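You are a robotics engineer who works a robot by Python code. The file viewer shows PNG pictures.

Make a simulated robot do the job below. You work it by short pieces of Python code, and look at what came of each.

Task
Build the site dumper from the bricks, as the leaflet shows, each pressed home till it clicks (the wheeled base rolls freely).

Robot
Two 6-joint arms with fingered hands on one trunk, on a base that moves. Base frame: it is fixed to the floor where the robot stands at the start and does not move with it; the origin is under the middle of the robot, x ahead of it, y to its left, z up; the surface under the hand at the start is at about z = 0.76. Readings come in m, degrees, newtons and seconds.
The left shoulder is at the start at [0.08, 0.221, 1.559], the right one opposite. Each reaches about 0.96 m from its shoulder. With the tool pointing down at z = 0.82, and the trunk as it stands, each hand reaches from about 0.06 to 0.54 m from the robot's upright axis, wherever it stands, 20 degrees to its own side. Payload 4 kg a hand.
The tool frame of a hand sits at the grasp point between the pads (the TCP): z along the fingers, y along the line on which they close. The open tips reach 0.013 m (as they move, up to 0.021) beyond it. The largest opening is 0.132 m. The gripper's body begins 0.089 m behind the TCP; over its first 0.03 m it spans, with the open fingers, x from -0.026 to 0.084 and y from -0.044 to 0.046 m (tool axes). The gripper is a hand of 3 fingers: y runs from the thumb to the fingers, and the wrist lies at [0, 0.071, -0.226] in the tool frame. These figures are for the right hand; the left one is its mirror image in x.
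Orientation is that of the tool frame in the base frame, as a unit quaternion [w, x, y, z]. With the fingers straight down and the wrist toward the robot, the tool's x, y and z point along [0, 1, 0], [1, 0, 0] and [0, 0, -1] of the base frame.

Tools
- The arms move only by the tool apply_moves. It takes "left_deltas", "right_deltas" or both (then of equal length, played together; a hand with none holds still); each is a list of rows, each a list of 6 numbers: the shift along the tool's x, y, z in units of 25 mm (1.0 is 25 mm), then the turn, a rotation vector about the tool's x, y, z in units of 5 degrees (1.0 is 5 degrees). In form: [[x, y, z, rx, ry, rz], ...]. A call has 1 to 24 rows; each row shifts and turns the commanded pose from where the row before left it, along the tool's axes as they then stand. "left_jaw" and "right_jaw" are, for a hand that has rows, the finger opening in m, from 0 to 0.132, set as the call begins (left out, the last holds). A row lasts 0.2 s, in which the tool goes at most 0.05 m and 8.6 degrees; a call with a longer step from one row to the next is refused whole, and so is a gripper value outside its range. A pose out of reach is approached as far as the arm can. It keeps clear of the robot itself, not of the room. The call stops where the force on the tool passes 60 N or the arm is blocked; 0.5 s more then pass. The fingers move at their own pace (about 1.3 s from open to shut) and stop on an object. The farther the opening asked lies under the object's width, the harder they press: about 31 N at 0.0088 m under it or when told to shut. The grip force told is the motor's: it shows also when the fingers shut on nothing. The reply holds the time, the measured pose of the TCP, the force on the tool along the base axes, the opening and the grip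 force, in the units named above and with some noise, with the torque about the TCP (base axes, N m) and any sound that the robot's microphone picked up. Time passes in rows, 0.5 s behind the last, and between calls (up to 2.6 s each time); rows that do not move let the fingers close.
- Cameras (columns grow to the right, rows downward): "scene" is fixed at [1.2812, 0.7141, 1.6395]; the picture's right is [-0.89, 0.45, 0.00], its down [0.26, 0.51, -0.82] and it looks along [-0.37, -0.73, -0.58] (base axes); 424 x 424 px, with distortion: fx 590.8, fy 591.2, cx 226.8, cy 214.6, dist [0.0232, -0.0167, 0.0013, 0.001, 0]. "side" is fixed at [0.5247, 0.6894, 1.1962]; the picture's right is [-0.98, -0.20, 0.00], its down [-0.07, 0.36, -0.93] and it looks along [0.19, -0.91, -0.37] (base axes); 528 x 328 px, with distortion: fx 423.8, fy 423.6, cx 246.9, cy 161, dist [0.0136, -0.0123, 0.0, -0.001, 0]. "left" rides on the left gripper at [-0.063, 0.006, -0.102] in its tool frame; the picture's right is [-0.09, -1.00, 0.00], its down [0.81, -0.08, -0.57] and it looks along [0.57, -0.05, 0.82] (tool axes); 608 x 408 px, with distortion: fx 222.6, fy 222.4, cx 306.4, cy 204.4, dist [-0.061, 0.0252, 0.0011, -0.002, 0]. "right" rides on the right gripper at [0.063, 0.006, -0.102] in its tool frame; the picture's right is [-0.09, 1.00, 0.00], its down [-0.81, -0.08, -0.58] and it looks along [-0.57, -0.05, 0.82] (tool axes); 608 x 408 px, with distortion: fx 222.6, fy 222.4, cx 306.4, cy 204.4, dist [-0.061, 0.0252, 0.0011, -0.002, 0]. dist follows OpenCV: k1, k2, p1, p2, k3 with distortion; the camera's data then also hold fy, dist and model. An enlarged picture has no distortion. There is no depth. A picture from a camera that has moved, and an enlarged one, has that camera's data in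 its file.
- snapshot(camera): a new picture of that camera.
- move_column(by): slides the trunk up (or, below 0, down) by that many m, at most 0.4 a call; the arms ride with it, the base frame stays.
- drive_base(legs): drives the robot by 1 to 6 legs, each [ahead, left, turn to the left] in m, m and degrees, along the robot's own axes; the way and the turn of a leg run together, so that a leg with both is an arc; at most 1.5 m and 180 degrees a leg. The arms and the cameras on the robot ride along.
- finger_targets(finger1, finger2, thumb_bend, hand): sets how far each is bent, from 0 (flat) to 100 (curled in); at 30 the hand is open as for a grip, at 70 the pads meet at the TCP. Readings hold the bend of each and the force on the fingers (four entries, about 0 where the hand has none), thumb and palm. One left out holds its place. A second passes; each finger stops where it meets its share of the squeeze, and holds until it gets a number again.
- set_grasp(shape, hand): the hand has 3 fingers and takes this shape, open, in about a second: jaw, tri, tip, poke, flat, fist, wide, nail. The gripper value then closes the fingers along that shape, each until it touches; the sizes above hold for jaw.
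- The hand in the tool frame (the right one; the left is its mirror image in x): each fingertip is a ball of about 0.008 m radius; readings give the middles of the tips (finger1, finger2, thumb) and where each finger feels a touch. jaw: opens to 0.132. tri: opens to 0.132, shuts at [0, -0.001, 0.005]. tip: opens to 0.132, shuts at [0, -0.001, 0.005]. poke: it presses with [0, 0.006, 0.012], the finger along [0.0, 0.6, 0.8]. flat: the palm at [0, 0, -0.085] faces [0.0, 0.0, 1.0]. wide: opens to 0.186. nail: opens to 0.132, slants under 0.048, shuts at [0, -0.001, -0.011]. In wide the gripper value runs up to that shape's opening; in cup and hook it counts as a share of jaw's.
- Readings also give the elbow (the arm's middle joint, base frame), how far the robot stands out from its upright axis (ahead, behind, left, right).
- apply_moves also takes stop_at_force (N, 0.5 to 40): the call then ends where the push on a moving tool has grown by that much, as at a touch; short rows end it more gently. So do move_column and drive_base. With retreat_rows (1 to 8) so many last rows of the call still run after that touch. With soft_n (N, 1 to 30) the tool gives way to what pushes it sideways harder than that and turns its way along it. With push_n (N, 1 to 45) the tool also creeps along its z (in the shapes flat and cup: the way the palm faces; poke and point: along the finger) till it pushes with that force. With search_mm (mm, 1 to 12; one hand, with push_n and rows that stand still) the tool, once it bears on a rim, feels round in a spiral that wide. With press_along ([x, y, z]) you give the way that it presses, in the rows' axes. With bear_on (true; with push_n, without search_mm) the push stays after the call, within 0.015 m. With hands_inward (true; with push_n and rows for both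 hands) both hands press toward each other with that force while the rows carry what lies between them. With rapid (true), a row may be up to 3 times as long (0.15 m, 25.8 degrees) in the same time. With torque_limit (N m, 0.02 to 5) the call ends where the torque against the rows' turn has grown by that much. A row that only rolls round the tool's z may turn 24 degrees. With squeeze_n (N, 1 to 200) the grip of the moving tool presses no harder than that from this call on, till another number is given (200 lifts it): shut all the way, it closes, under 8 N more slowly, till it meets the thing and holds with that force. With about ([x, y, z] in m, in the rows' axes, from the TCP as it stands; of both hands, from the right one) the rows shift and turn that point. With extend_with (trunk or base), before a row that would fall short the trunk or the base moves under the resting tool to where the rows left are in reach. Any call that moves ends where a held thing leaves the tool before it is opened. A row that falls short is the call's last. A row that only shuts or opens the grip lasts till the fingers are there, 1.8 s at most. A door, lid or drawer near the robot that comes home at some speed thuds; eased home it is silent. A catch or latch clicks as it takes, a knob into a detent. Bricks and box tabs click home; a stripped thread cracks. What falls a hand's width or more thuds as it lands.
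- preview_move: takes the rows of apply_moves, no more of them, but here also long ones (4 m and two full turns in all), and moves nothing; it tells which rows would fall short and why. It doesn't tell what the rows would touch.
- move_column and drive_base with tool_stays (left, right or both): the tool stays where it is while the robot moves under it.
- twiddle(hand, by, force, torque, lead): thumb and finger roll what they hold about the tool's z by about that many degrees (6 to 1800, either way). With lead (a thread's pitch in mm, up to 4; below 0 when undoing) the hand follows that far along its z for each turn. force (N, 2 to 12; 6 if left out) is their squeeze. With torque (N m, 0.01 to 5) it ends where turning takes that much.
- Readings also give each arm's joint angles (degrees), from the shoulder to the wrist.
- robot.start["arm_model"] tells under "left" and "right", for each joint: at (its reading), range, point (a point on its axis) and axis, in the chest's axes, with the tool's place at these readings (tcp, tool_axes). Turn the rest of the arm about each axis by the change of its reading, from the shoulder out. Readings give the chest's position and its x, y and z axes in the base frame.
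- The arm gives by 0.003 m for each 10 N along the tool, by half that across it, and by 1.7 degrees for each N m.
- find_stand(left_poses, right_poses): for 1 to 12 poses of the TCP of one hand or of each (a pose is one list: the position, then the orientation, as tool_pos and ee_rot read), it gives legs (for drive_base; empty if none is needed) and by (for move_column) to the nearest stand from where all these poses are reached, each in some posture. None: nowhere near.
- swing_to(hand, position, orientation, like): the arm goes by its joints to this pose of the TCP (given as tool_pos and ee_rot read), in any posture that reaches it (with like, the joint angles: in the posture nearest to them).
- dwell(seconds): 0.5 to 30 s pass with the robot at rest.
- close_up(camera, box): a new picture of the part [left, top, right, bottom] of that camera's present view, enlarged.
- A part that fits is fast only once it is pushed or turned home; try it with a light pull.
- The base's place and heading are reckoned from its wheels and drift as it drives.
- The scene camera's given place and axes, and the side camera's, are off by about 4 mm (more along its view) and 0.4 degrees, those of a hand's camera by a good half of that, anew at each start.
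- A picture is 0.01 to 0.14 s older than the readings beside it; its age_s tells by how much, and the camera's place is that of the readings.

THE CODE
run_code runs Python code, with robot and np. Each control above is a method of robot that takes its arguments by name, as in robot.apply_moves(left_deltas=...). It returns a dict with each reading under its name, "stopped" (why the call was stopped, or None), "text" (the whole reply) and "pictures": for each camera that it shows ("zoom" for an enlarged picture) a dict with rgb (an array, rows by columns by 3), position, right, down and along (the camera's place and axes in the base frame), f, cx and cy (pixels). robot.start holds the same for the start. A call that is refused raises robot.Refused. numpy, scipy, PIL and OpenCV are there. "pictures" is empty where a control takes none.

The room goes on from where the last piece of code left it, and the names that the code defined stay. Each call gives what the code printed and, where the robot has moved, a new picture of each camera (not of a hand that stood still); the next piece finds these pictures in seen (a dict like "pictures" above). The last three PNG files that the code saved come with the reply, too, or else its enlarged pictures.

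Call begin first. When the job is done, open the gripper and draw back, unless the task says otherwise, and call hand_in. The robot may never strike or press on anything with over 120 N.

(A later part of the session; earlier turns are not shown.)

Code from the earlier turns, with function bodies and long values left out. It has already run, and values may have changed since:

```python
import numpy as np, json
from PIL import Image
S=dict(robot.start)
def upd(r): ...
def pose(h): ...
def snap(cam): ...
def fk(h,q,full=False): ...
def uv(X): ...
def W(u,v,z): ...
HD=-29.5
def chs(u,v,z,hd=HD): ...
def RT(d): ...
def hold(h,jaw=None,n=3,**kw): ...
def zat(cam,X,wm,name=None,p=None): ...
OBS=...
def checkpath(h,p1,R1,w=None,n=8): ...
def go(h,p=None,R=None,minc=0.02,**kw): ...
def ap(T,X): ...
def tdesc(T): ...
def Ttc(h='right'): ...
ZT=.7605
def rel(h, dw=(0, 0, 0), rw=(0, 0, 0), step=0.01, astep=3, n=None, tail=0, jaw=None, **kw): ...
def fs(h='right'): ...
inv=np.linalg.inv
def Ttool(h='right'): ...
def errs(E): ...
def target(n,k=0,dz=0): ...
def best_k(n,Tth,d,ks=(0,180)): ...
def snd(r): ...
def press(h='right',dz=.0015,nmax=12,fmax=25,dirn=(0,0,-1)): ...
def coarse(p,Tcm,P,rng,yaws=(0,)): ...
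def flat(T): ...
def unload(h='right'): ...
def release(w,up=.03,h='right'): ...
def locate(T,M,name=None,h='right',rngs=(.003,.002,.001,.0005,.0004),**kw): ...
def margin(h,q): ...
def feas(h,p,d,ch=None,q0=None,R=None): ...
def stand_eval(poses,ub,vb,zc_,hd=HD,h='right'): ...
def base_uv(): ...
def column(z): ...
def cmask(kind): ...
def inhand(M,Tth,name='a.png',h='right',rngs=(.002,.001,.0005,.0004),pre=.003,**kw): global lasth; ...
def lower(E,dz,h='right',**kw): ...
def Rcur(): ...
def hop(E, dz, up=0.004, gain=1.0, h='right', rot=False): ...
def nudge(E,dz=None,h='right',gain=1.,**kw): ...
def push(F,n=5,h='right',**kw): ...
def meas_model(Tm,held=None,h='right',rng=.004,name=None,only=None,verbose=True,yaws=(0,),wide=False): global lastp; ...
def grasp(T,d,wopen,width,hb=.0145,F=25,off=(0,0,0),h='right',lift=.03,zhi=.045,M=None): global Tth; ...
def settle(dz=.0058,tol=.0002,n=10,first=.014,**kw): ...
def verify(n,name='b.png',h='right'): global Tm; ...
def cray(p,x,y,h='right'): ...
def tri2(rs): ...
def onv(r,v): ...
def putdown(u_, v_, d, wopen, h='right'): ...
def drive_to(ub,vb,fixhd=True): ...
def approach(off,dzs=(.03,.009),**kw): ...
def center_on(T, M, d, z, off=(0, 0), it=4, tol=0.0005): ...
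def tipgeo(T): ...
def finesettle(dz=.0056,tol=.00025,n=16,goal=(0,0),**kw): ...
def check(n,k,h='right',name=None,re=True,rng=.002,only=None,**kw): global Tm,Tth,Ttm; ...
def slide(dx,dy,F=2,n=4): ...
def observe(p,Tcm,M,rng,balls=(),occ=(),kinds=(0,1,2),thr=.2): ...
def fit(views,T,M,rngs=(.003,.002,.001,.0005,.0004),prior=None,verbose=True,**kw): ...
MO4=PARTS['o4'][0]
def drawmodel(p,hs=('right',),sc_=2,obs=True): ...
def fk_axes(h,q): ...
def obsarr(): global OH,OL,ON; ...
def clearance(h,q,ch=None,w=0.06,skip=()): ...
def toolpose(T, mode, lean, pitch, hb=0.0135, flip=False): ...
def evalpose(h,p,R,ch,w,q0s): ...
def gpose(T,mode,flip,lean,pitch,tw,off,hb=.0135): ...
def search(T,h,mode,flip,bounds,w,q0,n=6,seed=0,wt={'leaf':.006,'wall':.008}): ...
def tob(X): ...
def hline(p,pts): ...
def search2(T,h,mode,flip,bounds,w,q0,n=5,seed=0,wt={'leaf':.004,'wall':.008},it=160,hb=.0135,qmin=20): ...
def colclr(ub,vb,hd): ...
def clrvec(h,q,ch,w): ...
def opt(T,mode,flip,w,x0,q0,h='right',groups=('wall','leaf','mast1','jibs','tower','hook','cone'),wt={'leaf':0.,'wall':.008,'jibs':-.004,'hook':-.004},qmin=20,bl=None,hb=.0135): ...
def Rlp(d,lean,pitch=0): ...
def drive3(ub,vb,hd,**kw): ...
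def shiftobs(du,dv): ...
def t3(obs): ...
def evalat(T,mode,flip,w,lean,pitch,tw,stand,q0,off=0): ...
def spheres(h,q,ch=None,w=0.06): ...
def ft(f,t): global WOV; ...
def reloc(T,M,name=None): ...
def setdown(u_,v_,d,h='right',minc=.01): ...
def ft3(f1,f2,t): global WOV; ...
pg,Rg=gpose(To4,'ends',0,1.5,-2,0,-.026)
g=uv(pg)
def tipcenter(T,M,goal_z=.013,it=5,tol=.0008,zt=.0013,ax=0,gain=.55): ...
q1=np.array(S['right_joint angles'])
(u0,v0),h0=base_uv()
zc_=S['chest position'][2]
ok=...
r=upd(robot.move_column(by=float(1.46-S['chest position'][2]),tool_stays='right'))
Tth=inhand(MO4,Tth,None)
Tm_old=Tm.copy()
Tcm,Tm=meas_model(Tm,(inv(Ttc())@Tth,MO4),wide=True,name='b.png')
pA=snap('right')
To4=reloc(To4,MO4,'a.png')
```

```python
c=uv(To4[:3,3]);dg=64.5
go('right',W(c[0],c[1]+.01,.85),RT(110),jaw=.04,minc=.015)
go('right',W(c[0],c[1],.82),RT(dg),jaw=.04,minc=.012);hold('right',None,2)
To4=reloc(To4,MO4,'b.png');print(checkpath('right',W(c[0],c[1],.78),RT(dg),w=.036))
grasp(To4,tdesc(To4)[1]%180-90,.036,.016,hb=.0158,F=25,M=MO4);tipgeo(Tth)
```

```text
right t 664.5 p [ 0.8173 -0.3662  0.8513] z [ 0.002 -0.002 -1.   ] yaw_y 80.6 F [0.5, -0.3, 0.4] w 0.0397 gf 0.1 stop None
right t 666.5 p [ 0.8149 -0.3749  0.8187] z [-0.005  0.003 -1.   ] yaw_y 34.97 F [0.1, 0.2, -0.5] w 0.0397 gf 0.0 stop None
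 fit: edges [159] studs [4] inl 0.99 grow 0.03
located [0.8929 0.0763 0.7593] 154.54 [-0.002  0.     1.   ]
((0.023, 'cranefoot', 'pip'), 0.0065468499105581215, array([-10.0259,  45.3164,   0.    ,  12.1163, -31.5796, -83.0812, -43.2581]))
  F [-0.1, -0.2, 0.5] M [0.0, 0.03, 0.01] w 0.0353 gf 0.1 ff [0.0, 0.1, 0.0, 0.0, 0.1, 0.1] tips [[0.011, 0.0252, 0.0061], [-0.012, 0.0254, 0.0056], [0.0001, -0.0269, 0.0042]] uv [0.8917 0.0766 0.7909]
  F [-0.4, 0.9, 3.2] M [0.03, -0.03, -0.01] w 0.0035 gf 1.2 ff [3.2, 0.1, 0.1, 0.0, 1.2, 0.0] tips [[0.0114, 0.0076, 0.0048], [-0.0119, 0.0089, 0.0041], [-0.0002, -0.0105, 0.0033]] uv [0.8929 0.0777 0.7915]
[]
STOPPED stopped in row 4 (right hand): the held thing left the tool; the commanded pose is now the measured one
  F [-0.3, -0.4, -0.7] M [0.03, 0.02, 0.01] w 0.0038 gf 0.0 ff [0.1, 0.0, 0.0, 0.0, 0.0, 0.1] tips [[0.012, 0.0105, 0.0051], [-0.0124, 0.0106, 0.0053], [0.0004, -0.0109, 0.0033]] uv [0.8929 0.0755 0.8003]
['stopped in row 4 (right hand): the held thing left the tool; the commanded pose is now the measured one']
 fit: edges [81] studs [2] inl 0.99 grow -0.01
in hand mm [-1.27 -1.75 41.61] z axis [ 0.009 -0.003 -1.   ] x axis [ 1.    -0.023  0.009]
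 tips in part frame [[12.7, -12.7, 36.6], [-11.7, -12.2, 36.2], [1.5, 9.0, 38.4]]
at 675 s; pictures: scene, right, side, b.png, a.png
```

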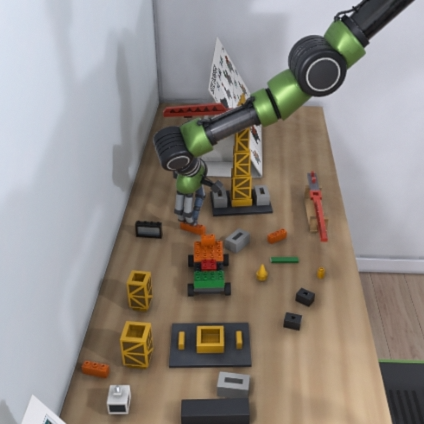

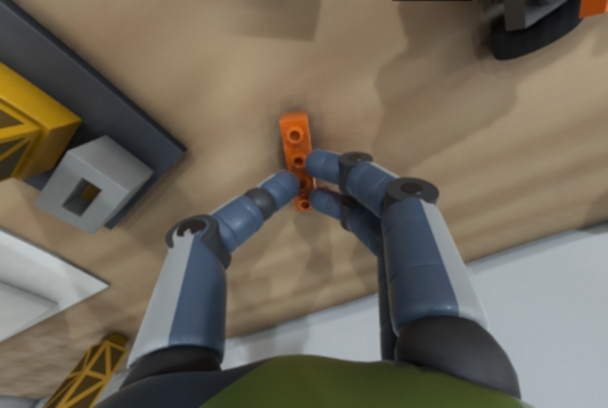

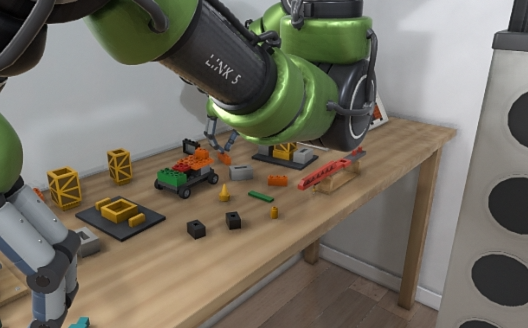

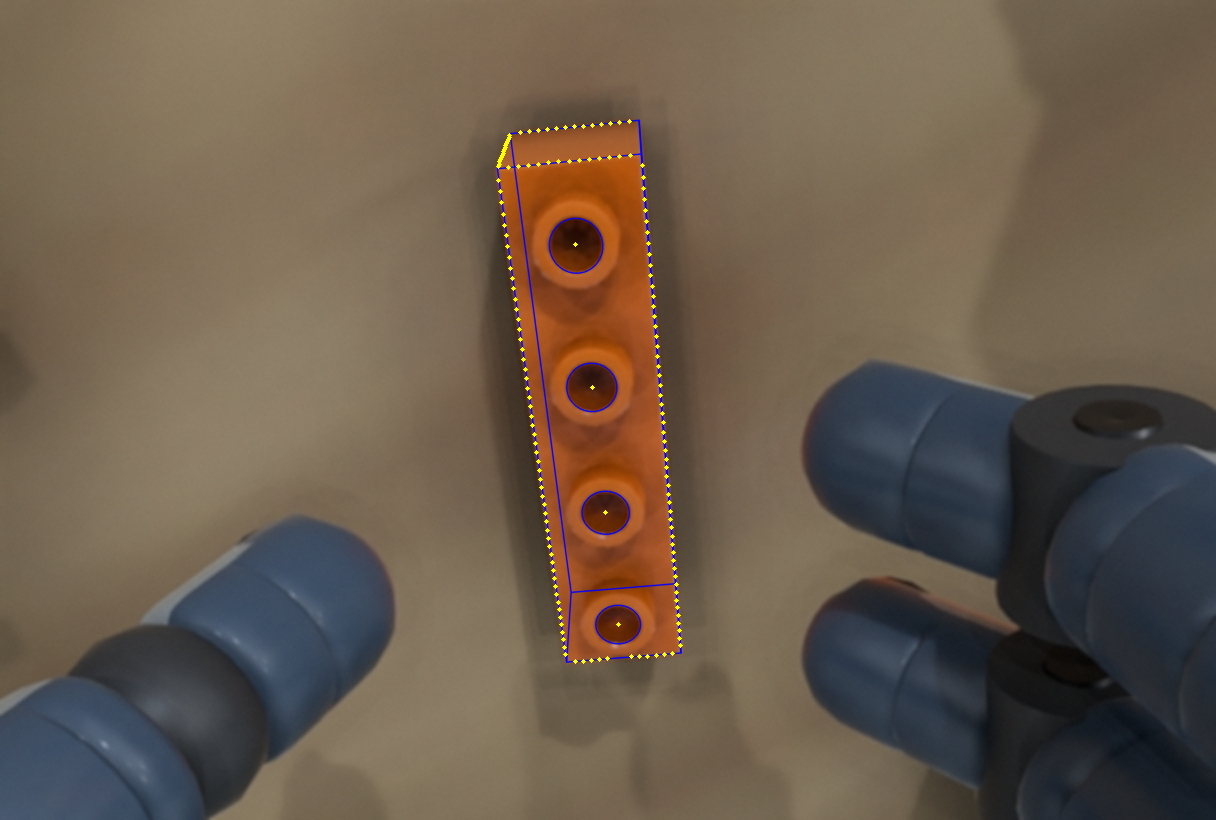

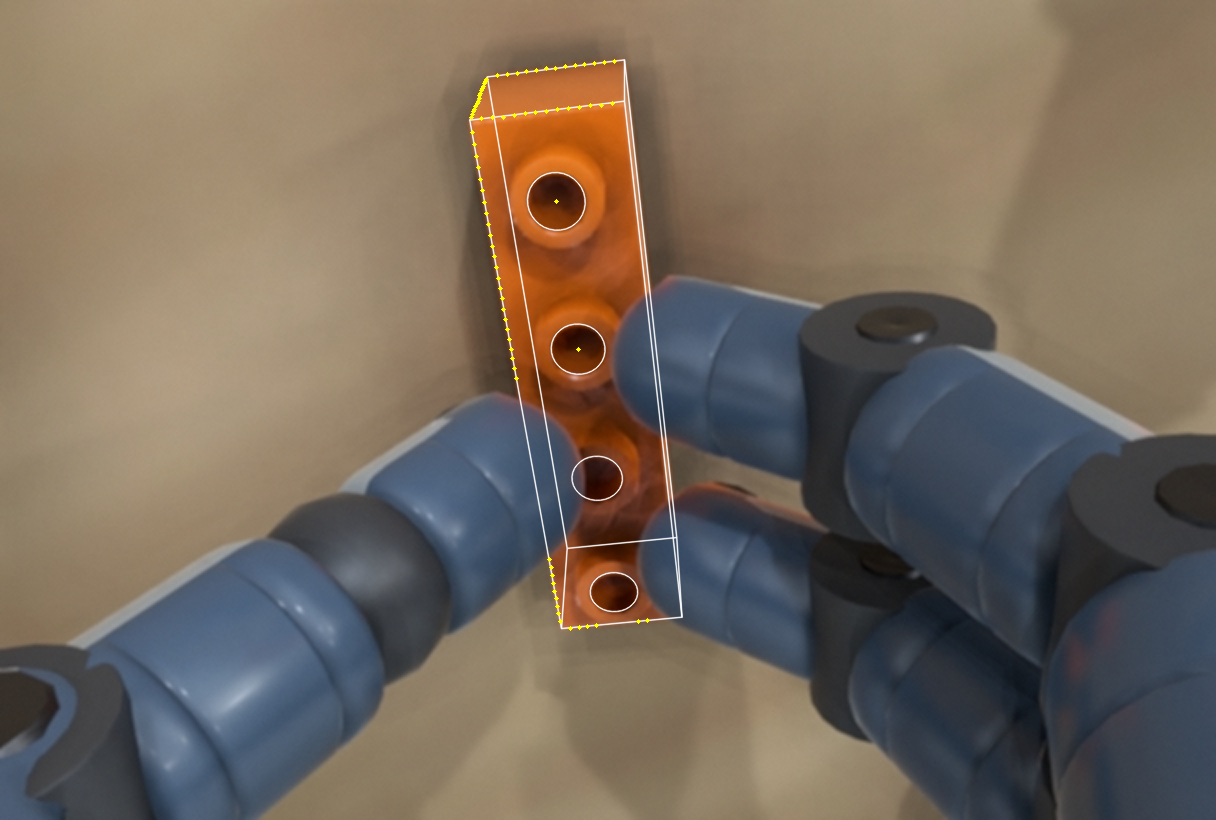

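```python
hold('right',.036,4);rel('right',[0,0,.02],step=.01)
r=upd(robot.move_column(by=-.035,tool_stays='right'));print(S['chest position'],S['right_joint angles'])
_grasp0=grasp
def grasp(T,d,wopen,width,hb=.0145,F=25,off=(0,0,0),h='right',lift=.03,zhi=.045,M=None,minc=.008):
    c=ap(T,np.array(off,float));w_,e,q=checkpath(h,np.array([c[0],c[1],ZT+hb+.004]),RT(d),w=wopen);print('grasp check',w_,e,q.round(0))
    if e>5e-4 or q[3]<22 or w_[0]<minc: raise RuntimeError('grasp pose not good')
    _grasp0(T,d,wopen,width,hb,F,off,h,lift,zhi,M)
To4=reloc(To4,MO4,'b.png')
grasp(To4,tdesc(To4)[1]%180-90,.036,.016,hb=.0158,F=25,M=MO4);tipgeo(Tth)
```

```text
[0.3744, 0.085, 1.4291] [-10.5, 32.9, 0.0, 48.9, -32.7, -105.1, -55.9]
 fit: edges [106] studs [4] inl 0.98 grow 0.02
located [0.894  0.0752 0.7592] 155.63 [-0.002  0.001  1.   ]
grasp check (0.024, 'window', 'pip') 1.2730660063436025e-08 [-10.  39.   0.  30. -32. -94. -51.]
  F [0.3, 0.4, 0.1] M [0.01, 0.06, 0.01] w 0.0354 gf 0.1 ff [0.1, 0.0, 0.0, 0.0, 0.0, 0.0] tips [[0.0123, 0.026, 0.0055], [-0.0121, 0.0257, 0.0052], [0.0007, -0.0267, 0.0043]] uv [0.8942 0.0727 0.7815]
  F [0.1, 1.4, 1.1] M [0.02, 0.04, 0.01] w 0.0128 gf 24.6 ff [11.8, 11.4, 0.0, 0.0, 23.2, 0.0] tips [[0.0123, 0.0149, 0.0055], [-0.0115, 0.015, 0.0049], [-0.0005, -0.011, 0.0035]] uv [0.8941 0.0727 0.7813]
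[]
  F [-0.2, -0.3, -0.2] M [-0.04, 0.02, -0.01] w 0.0128 gf 24.7 ff [11.8, 11.5, 0.1, 0.1, 23.4, 0.0] tips [[0.0123, 0.0149, 0.0055], [-0.0115, 0.015, 0.0049], [-0.0005, -0.011, 0.0035]] uv [0.8959 0.0751 0.8107]
[]
 fit: edges [132] studs [4] inl 0.98 grow -0.04
in hand mm [ 1.3   1.17 20.32] z axis [ 0.004  0.077 -0.997] x axis [ 1.    -0.025  0.002]
 tips in part frame [[10.6, -12.8, 15.9], [-13.2, -12.3, 16.4], [-1.5, 13.5, 15.8]]
at 687 s; pictures: scene, right, left, side, b.png, a.png
```

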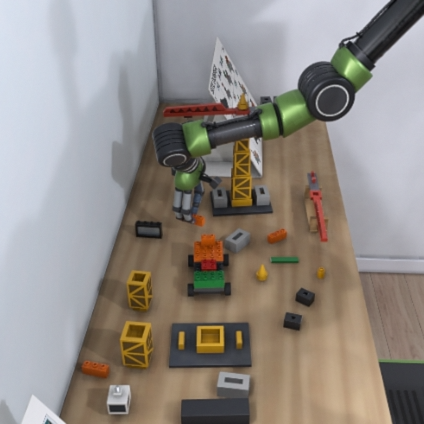

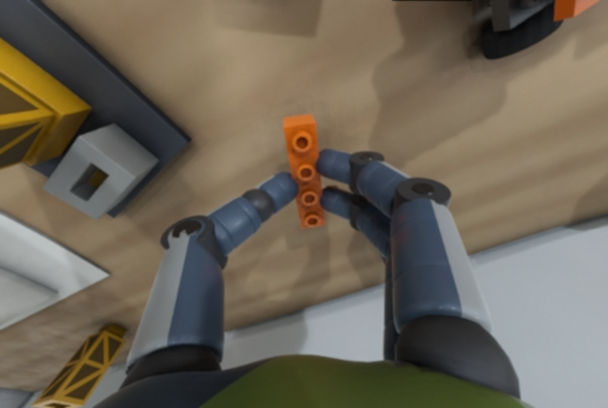

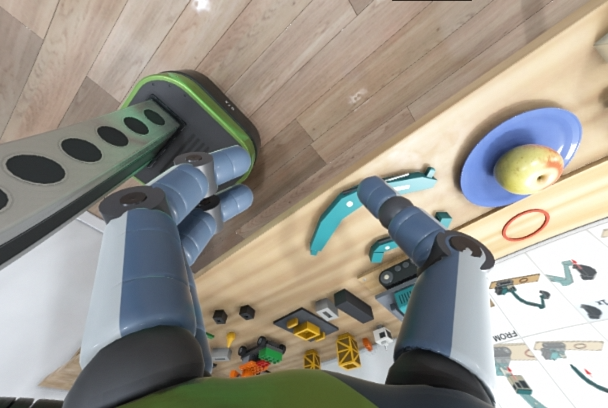

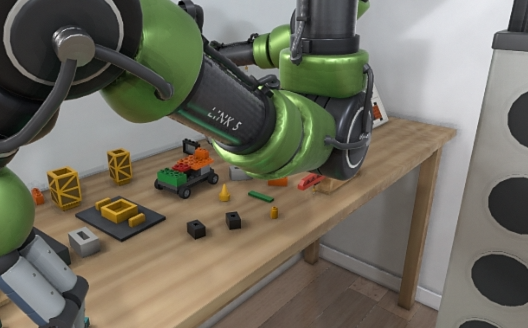

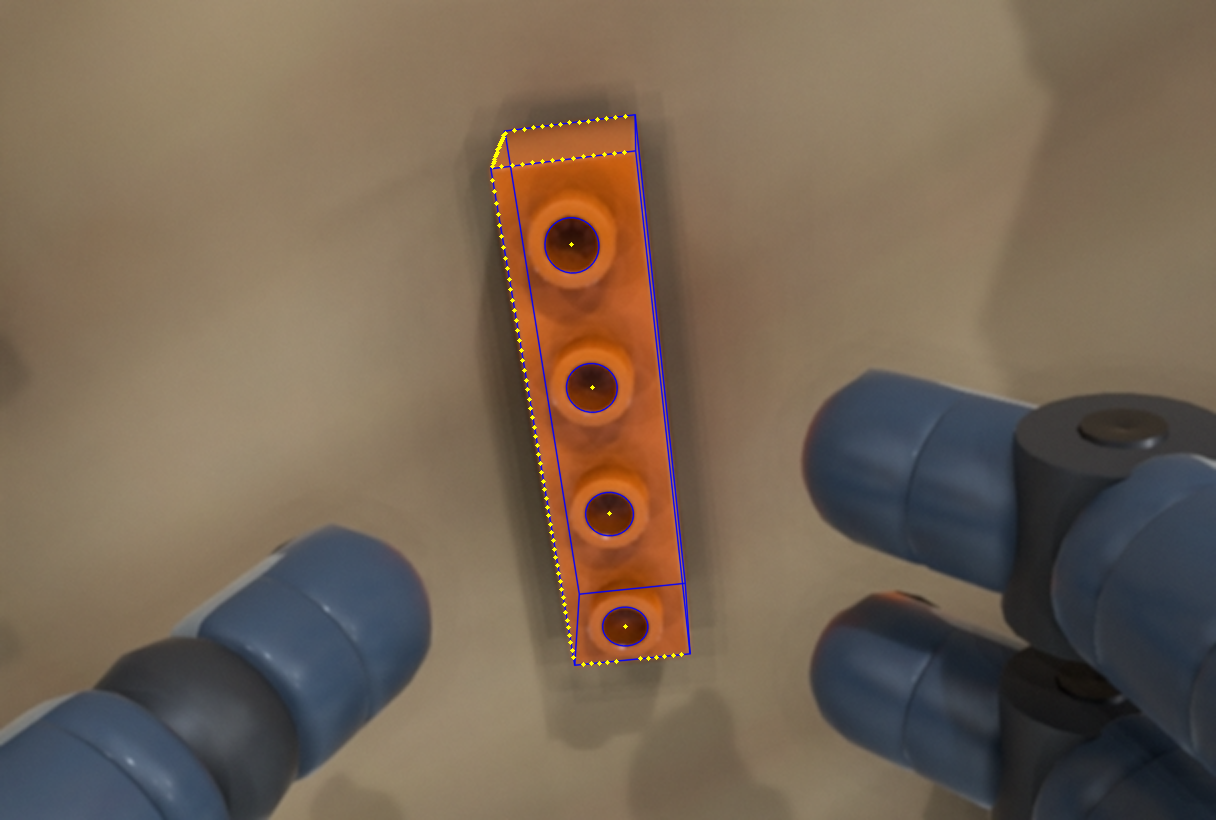

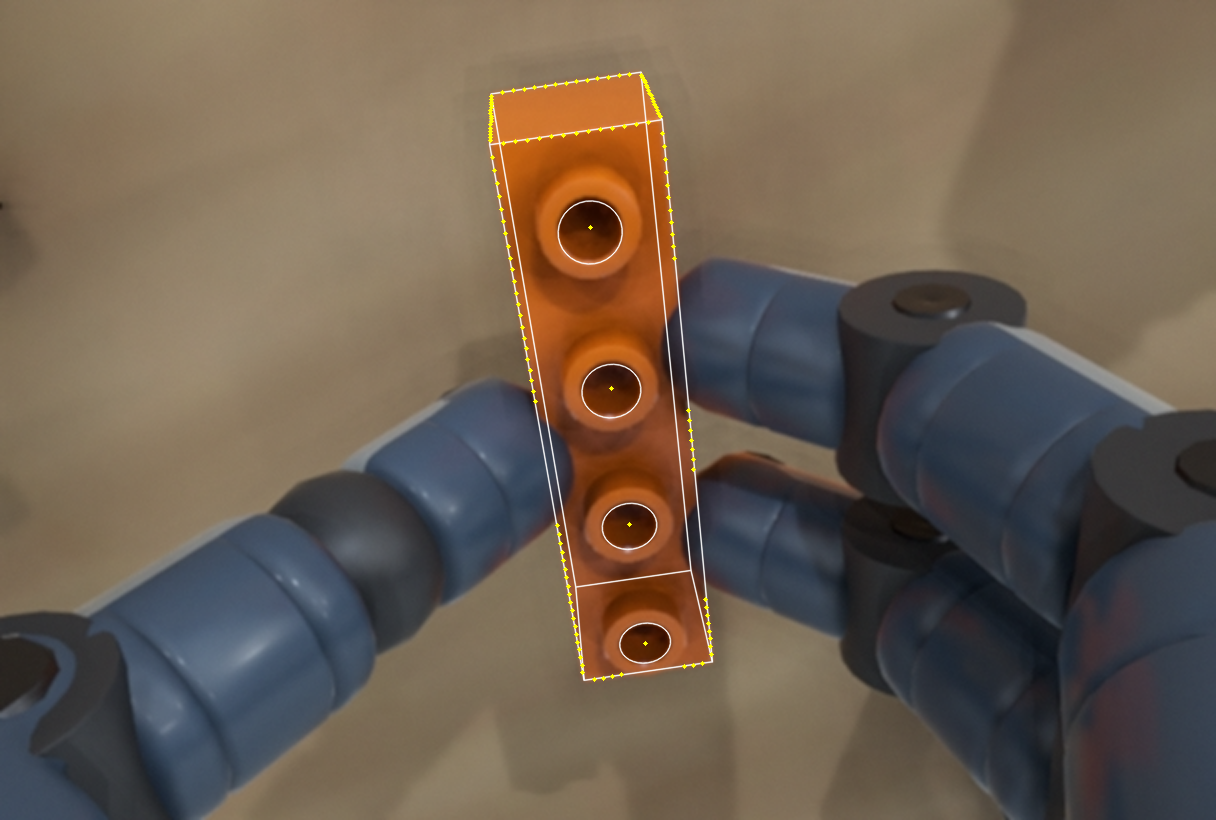

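```python
cur='o4';k=best_k(cur,Tth,94.5);print(k)
rel('right',[0,0,.04],step=.01)
column(1.46)
Tt=Tm@target(cur,k,.035)@inv(Tth);print(uv(Tt[:3,3]),checkpath('right',Tt[:3,3],Tt[:3,:3]))
go('right',np.r_[pose('right')[0][:2],max(Tt[2,3],pose('right')[0][2])],Tt[:3,:3],minc=.02)
go('right',Tt[:3,3],Tt[:3,:3],step=.02,minc=.02);hold('right',None,2)
Tth=inhand(MO4,Tth,None);Tcm,Tm=meas_model(Tm,(inv(Ttc())@Tth,MO4),wide=True)
E=approach((0,0,0),dzs=(.02,.010));E=check(cur,k,name='b.png');print(S['right_joint angles'])
```

```text
180
column None 1.4597
[0.845  0.2442 0.8736] ((0.074, 'jibs', 'palm'), 5.420178135593337e-10, array([ -28.046 ,   27.048 ,    0.    ,   62.7357,  -32.7117, -104.1946,  -69.054 ]))
right t 690.5 p [ 0.815  -0.3757  0.8868] z [ 0.037  0.069 -0.997] yaw_y 63.16 F [0.5, -0.6, 0.9] w 0.0128 gf 24.6 stop None
right t 692.8 p [ 0.8572 -0.2042  0.8755] z [ 0.034  0.074 -0.997] yaw_y 63.62 F [-0.5, -0.1, -0.3] w 0.0128 gf 25.7 stop None
 fit: edges [128] studs [4] inl 0.96 grow -0.05
in hand mm [ 1.71  1.06 19.94] z axis [-0.011  0.045 -0.999] x axis [ 1.    -0.018 -0.012]
 wide search: shift mm [0.5 1.  0. ] yaw 0 score 3.24 vs 1.74
 model: studs 16 / 16 err 0.23 0.9 [0.8428 0.2551 0.7913] -85.72 [ 0.006 -0.001  1.   ] 
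 brick vs seat: pos mm [ 0.39 -0.06 36.74] rot deg [-2.37 -0.46 -0.04]
 fit: edges [133] studs [4] inl 0.98 grow -0.04
in hand mm [ 1.71  1.16 19.96] z axis [-0.012  0.039 -0.999] x axis [ 1.    -0.018 -0.013]
 model: studs 14 / 14 err 0.26 0.79 [0.8421 0.2545 0.7908] -85.83 [ 0.008 -0.002  1.   ] 
 brick vs seat: pos mm [ 0.35 -0.37 20.27] rot deg [ 0.18  0.29 -0.06]
 fit: edges [133] studs [4] inl 0.97 grow -0.00
in hand mm [ 1.7   1.16 19.96] z axis [-0.015  0.04  -0.999] x axis [ 1.    -0.018 -0.016]
 model: studs 11 / 11 err 0.34 0.93 [0.8433 0.2554 0.7916] -85.58 [ 0.006 -0.013  1.   ] 
 brick vs seat: pos mm [ 0.58 -0.64  9.45] rot deg [ 0.58  0.23 -0.14]
 fit: edges [134] studs [4] inl 0.97 grow -0.01
in hand mm [ 1.72  1.16 19.92] z axis [-0.015  0.04  -0.999] x axis [ 1.    -0.018 -0.016]
 model: studs 11 / 11 err 0.32 0.98 [0.8433 0.2555 0.7915] -85.55 [ 0.005 -0.013  1.   ] 
 brick vs seat: pos mm [ 0.63 -0.65  9.53] rot deg [ 0.64  0.19 -0.17]
[-29.5, 28.2, 0.0, 56.3, -34.2, -100.9, -65.2]
at 696 s; pictures: scene, right, left, side, a.png, b.png
```

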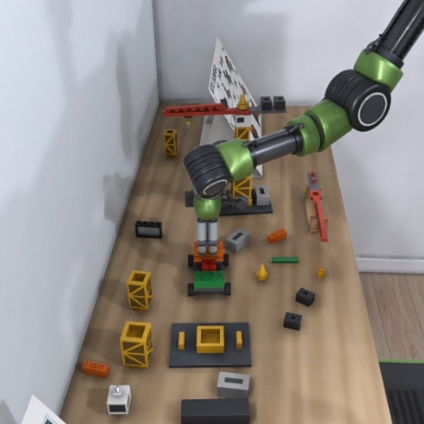

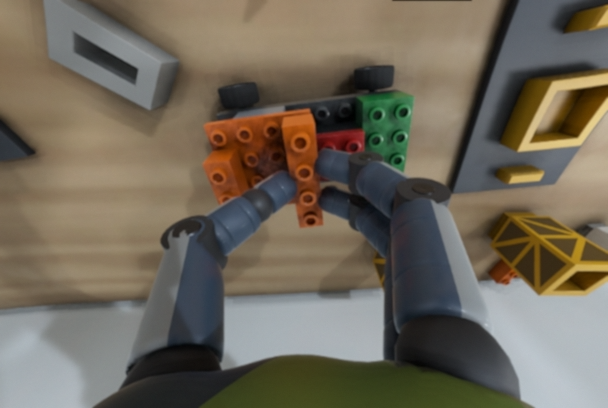

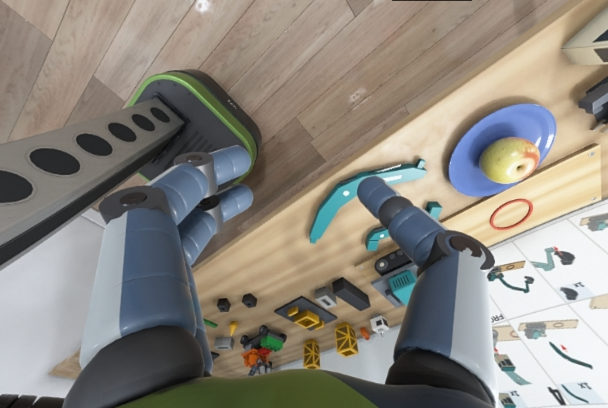

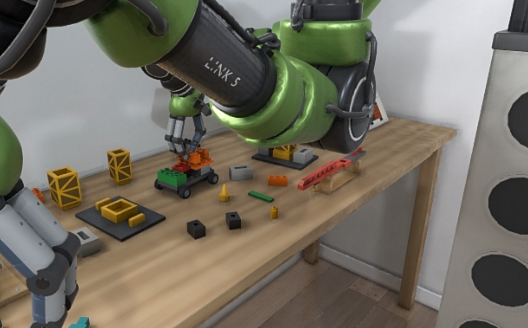

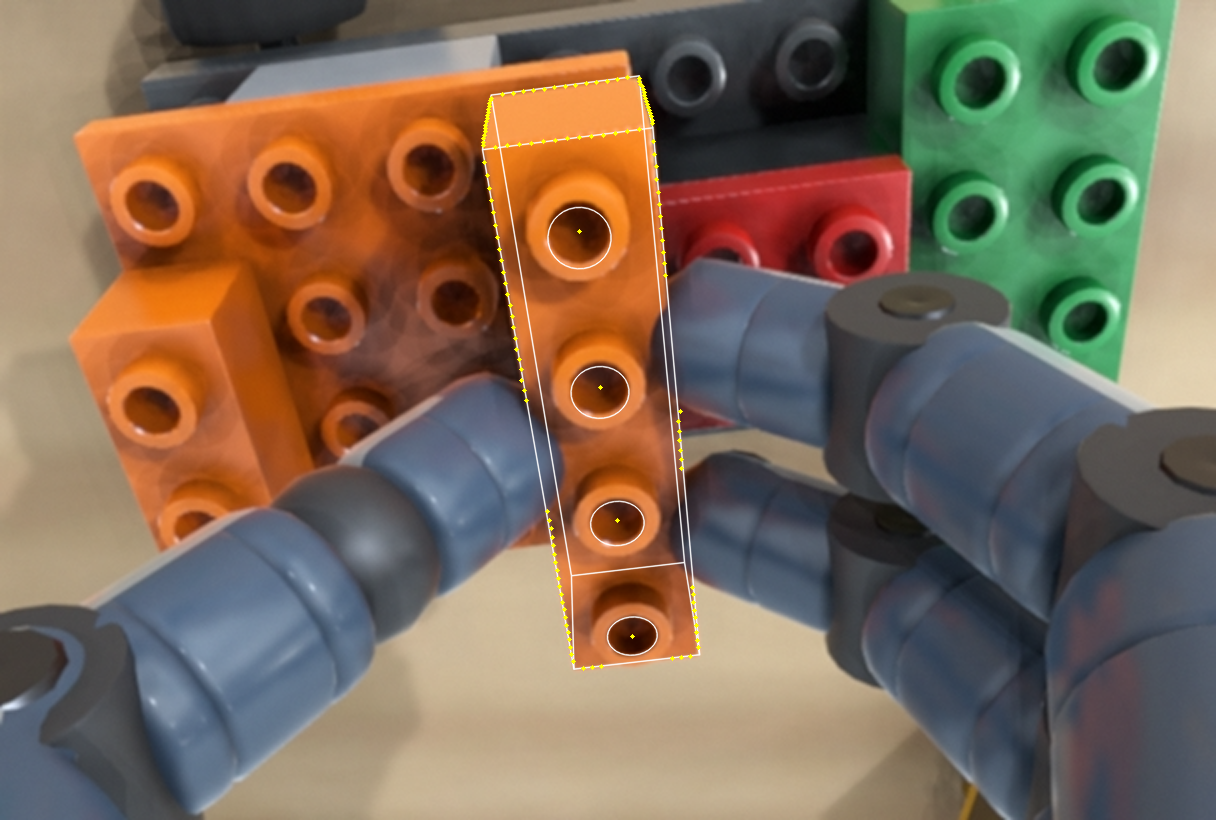

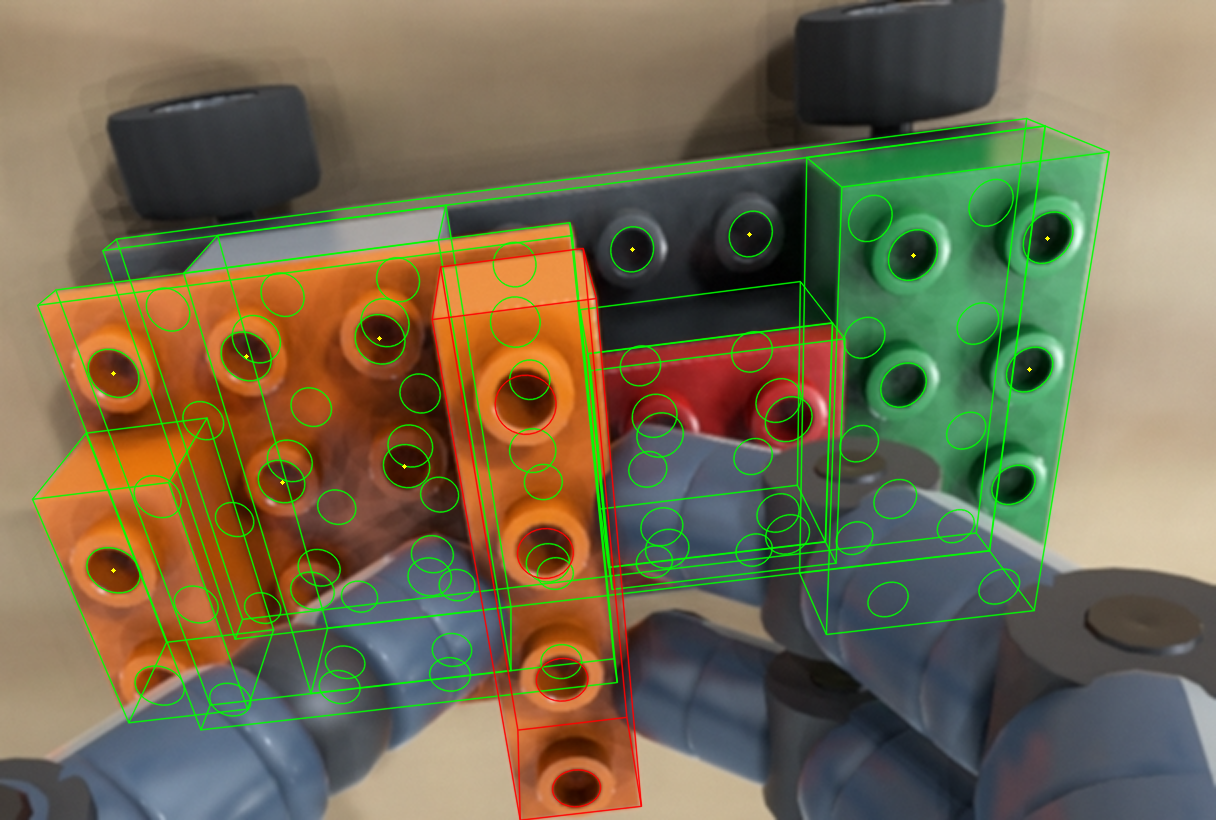

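```python
E,ok=finesettle(dz=.006,tol=.0003);print(ok)
if ok:
    push(3);E=check(cur,k,name='b.png')
```

```text
brick vs seat: pos mm [ 0.63 -0.65  9.52] rot deg [ 0.61  0.22 -0.15]
 brick vs seat: pos mm [-0.34 -0.27  6.23] rot deg [ 0.52 -0.36 -0.13]
 brick vs seat: pos mm [-0.24 -0.1   5.57] rot deg [ 0.7  -0.36 -0.2 ]
True
push 3 z 0.8420 F [-0.7, 0.7, 4.1] w 0.0121 []
 fit: edges [91] studs [4] inl 0.94 grow 0.07
in hand mm [ 2.52  1.8  19.  ] z axis [-0.034 -0.027 -0.999] x axis [ 0.999 -0.019 -0.033]
 model: studs 10 / 11 err 0.19 0.99 [0.8429 0.2559 0.7919] -85.61 [ 0.007 -0.012  1.   ] 
 brick vs seat: pos mm [ 0.79 -0.56  4.67] rot deg [-3.3  -1.3  -0.11]
at 698 s; pictures: scene, right, side, a.png, b.png
```

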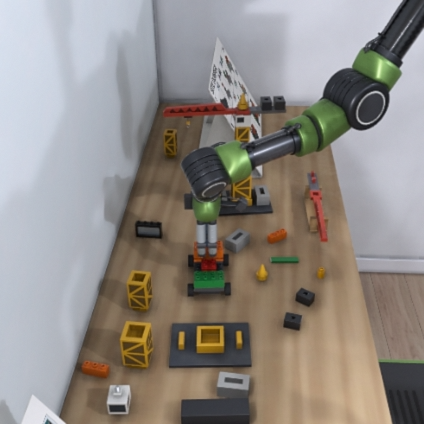

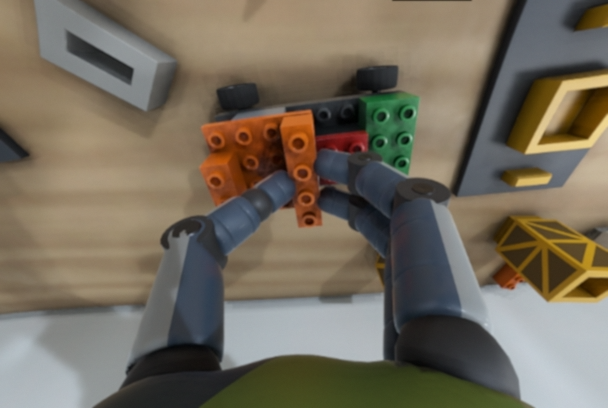

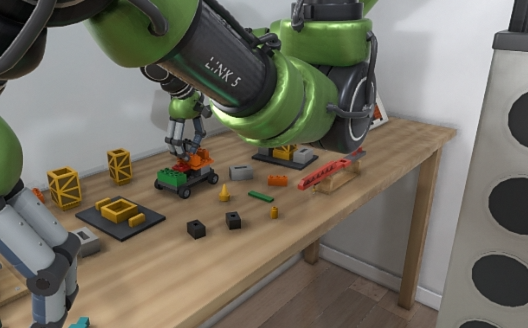

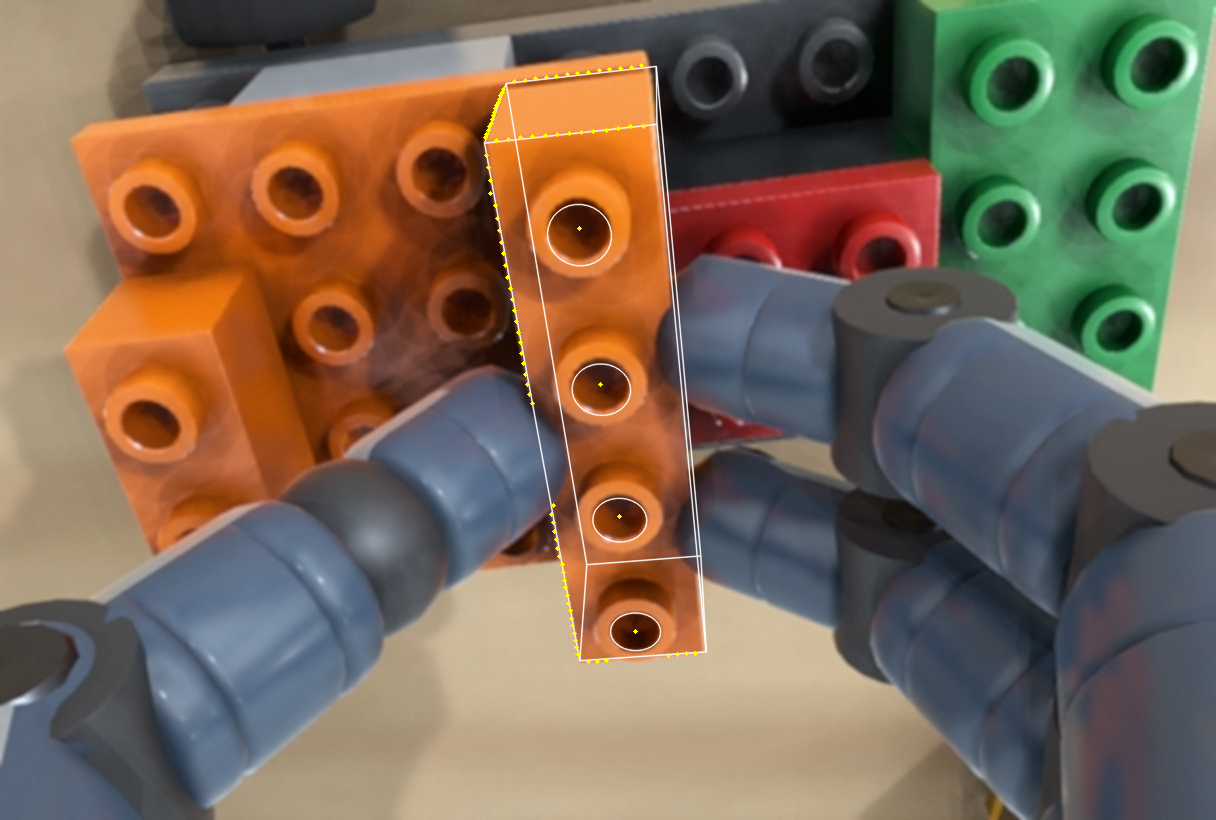

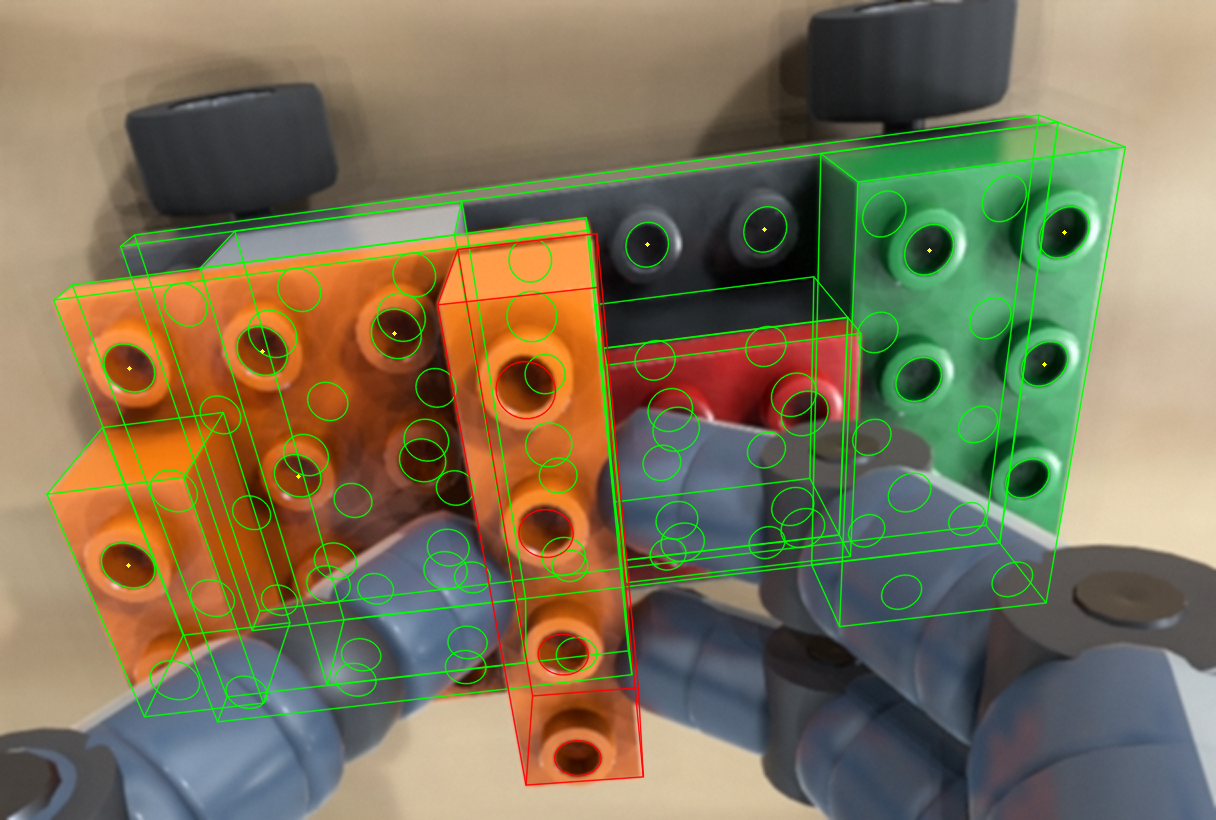

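```python
Xn=ap(Ttool()@Tth,np.array([.03,0,.006]));z=zat('right',Xn,.04);Image.fromarray(z['rgb']).resize((1216,820),Image.LANCZOS).save('a.png')
z=zat('scene',ap(Tm,np.array([.008,0,.03])),.1);Image.fromarray(z['rgb']).resize((848,848),Image.LANCZOS).save('b.png')
z=zat('side',ap(Tm,np.array([.008,0,.03])),.1);Image.fromarray(z['rgb']).resize((1056,656),Image.LANCZOS).save('c.png');fs()
```

```text
  F [-0.7, 0.7, 4.1] M [-0.02, 0.03, 0.0] w 0.0121 gf 24.8 ff [11.6, 11.6, 0.0, 0.0, 22.9, 0.0] tips [[0.0122, 0.0131, 0.0039], [-0.0114, 0.0145, 0.0047], [0.0003, -0.0137, 0.0045]] uv [0.8464 0.2443 0.842 ]
at 698 s; pictures: a.png, b.png, c.png
```

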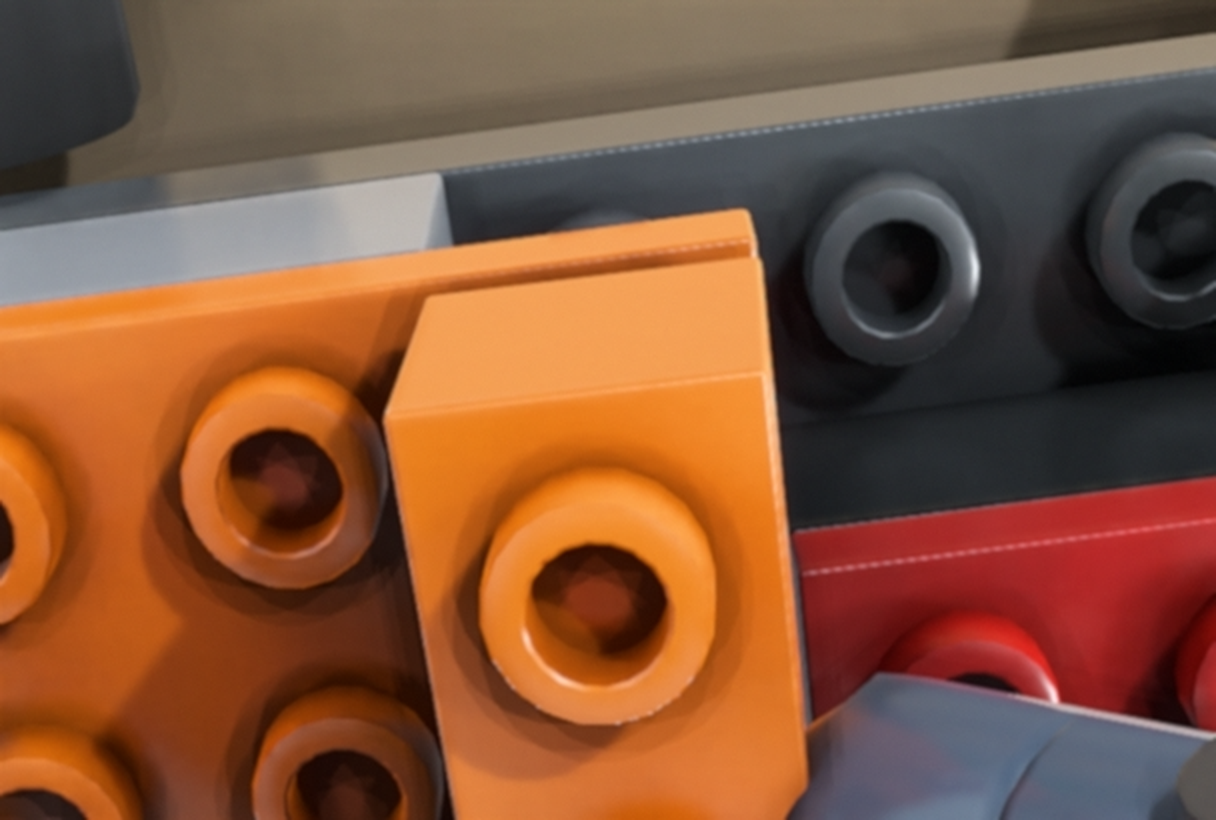

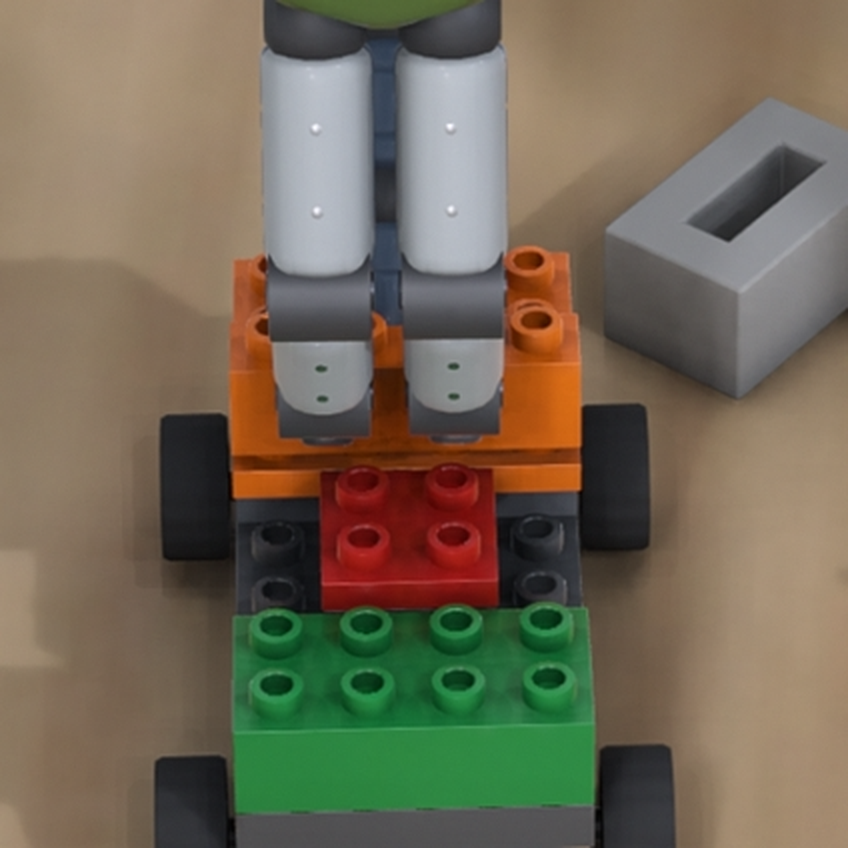

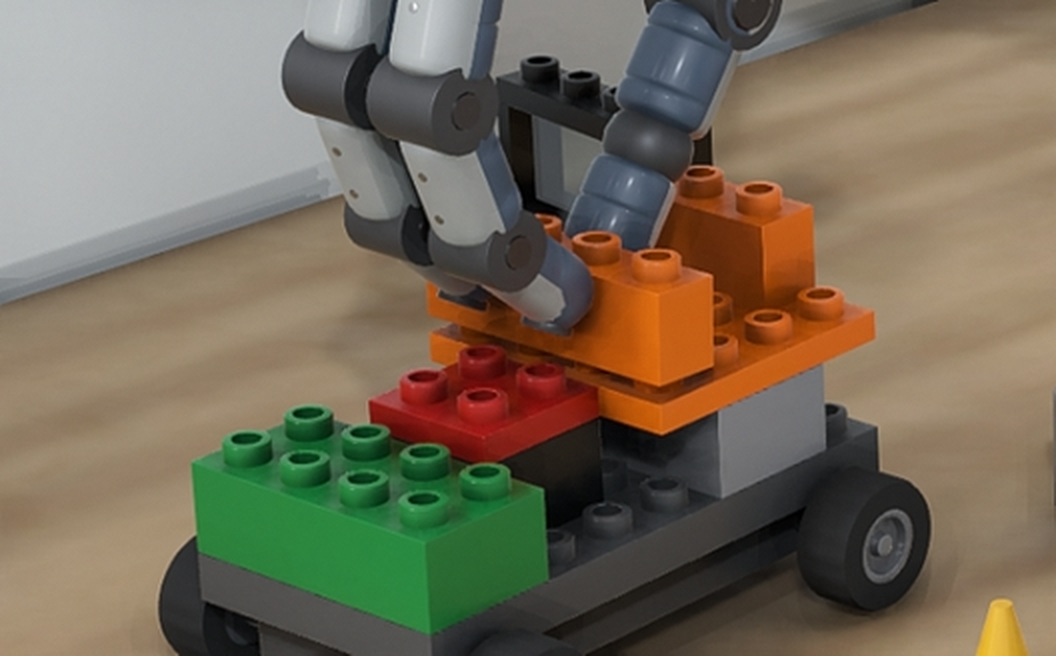

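```python
def pressin(Fs,n=5):
    for F in Fs:
        r=push(F,n)
        if any('click' in str(x) for x in snd(r)): return True
    return False
ok=pressin((7,11,15));print(ok);fs()
z=zat('side',ap(Tm,np.array([.008,0,.03])),.1);Image.fromarray(z['rgb']).resize((1056,656),Image.LANCZOS).save('c.png')
```

```text
push 7 z 0.8414 F [-1.8, 0.5, 6.2] w 0.0122 []
push 11 z 0.8417 F [-2.4, 2.1, 10.1] w 0.0126 []
push 15 z 0.8379 F [-2.4, 1.3, 13.9] w 0.0127 []
False
  F [-2.4, 1.3, 13.9] M [0.05, 0.0, 0.02] w 0.0127 gf 24.4 ff [13.6, 13.2, 0.0, 0.0, 26.0, 0.0] tips [[0.0122, 0.0131, 0.0039], [-0.0114, 0.0145, 0.0047], [0.0003, -0.0137, 0.0045]] uv [0.8461 0.2453 0.8379]
at 702 s; pictures: scene, right, side, c.png
```

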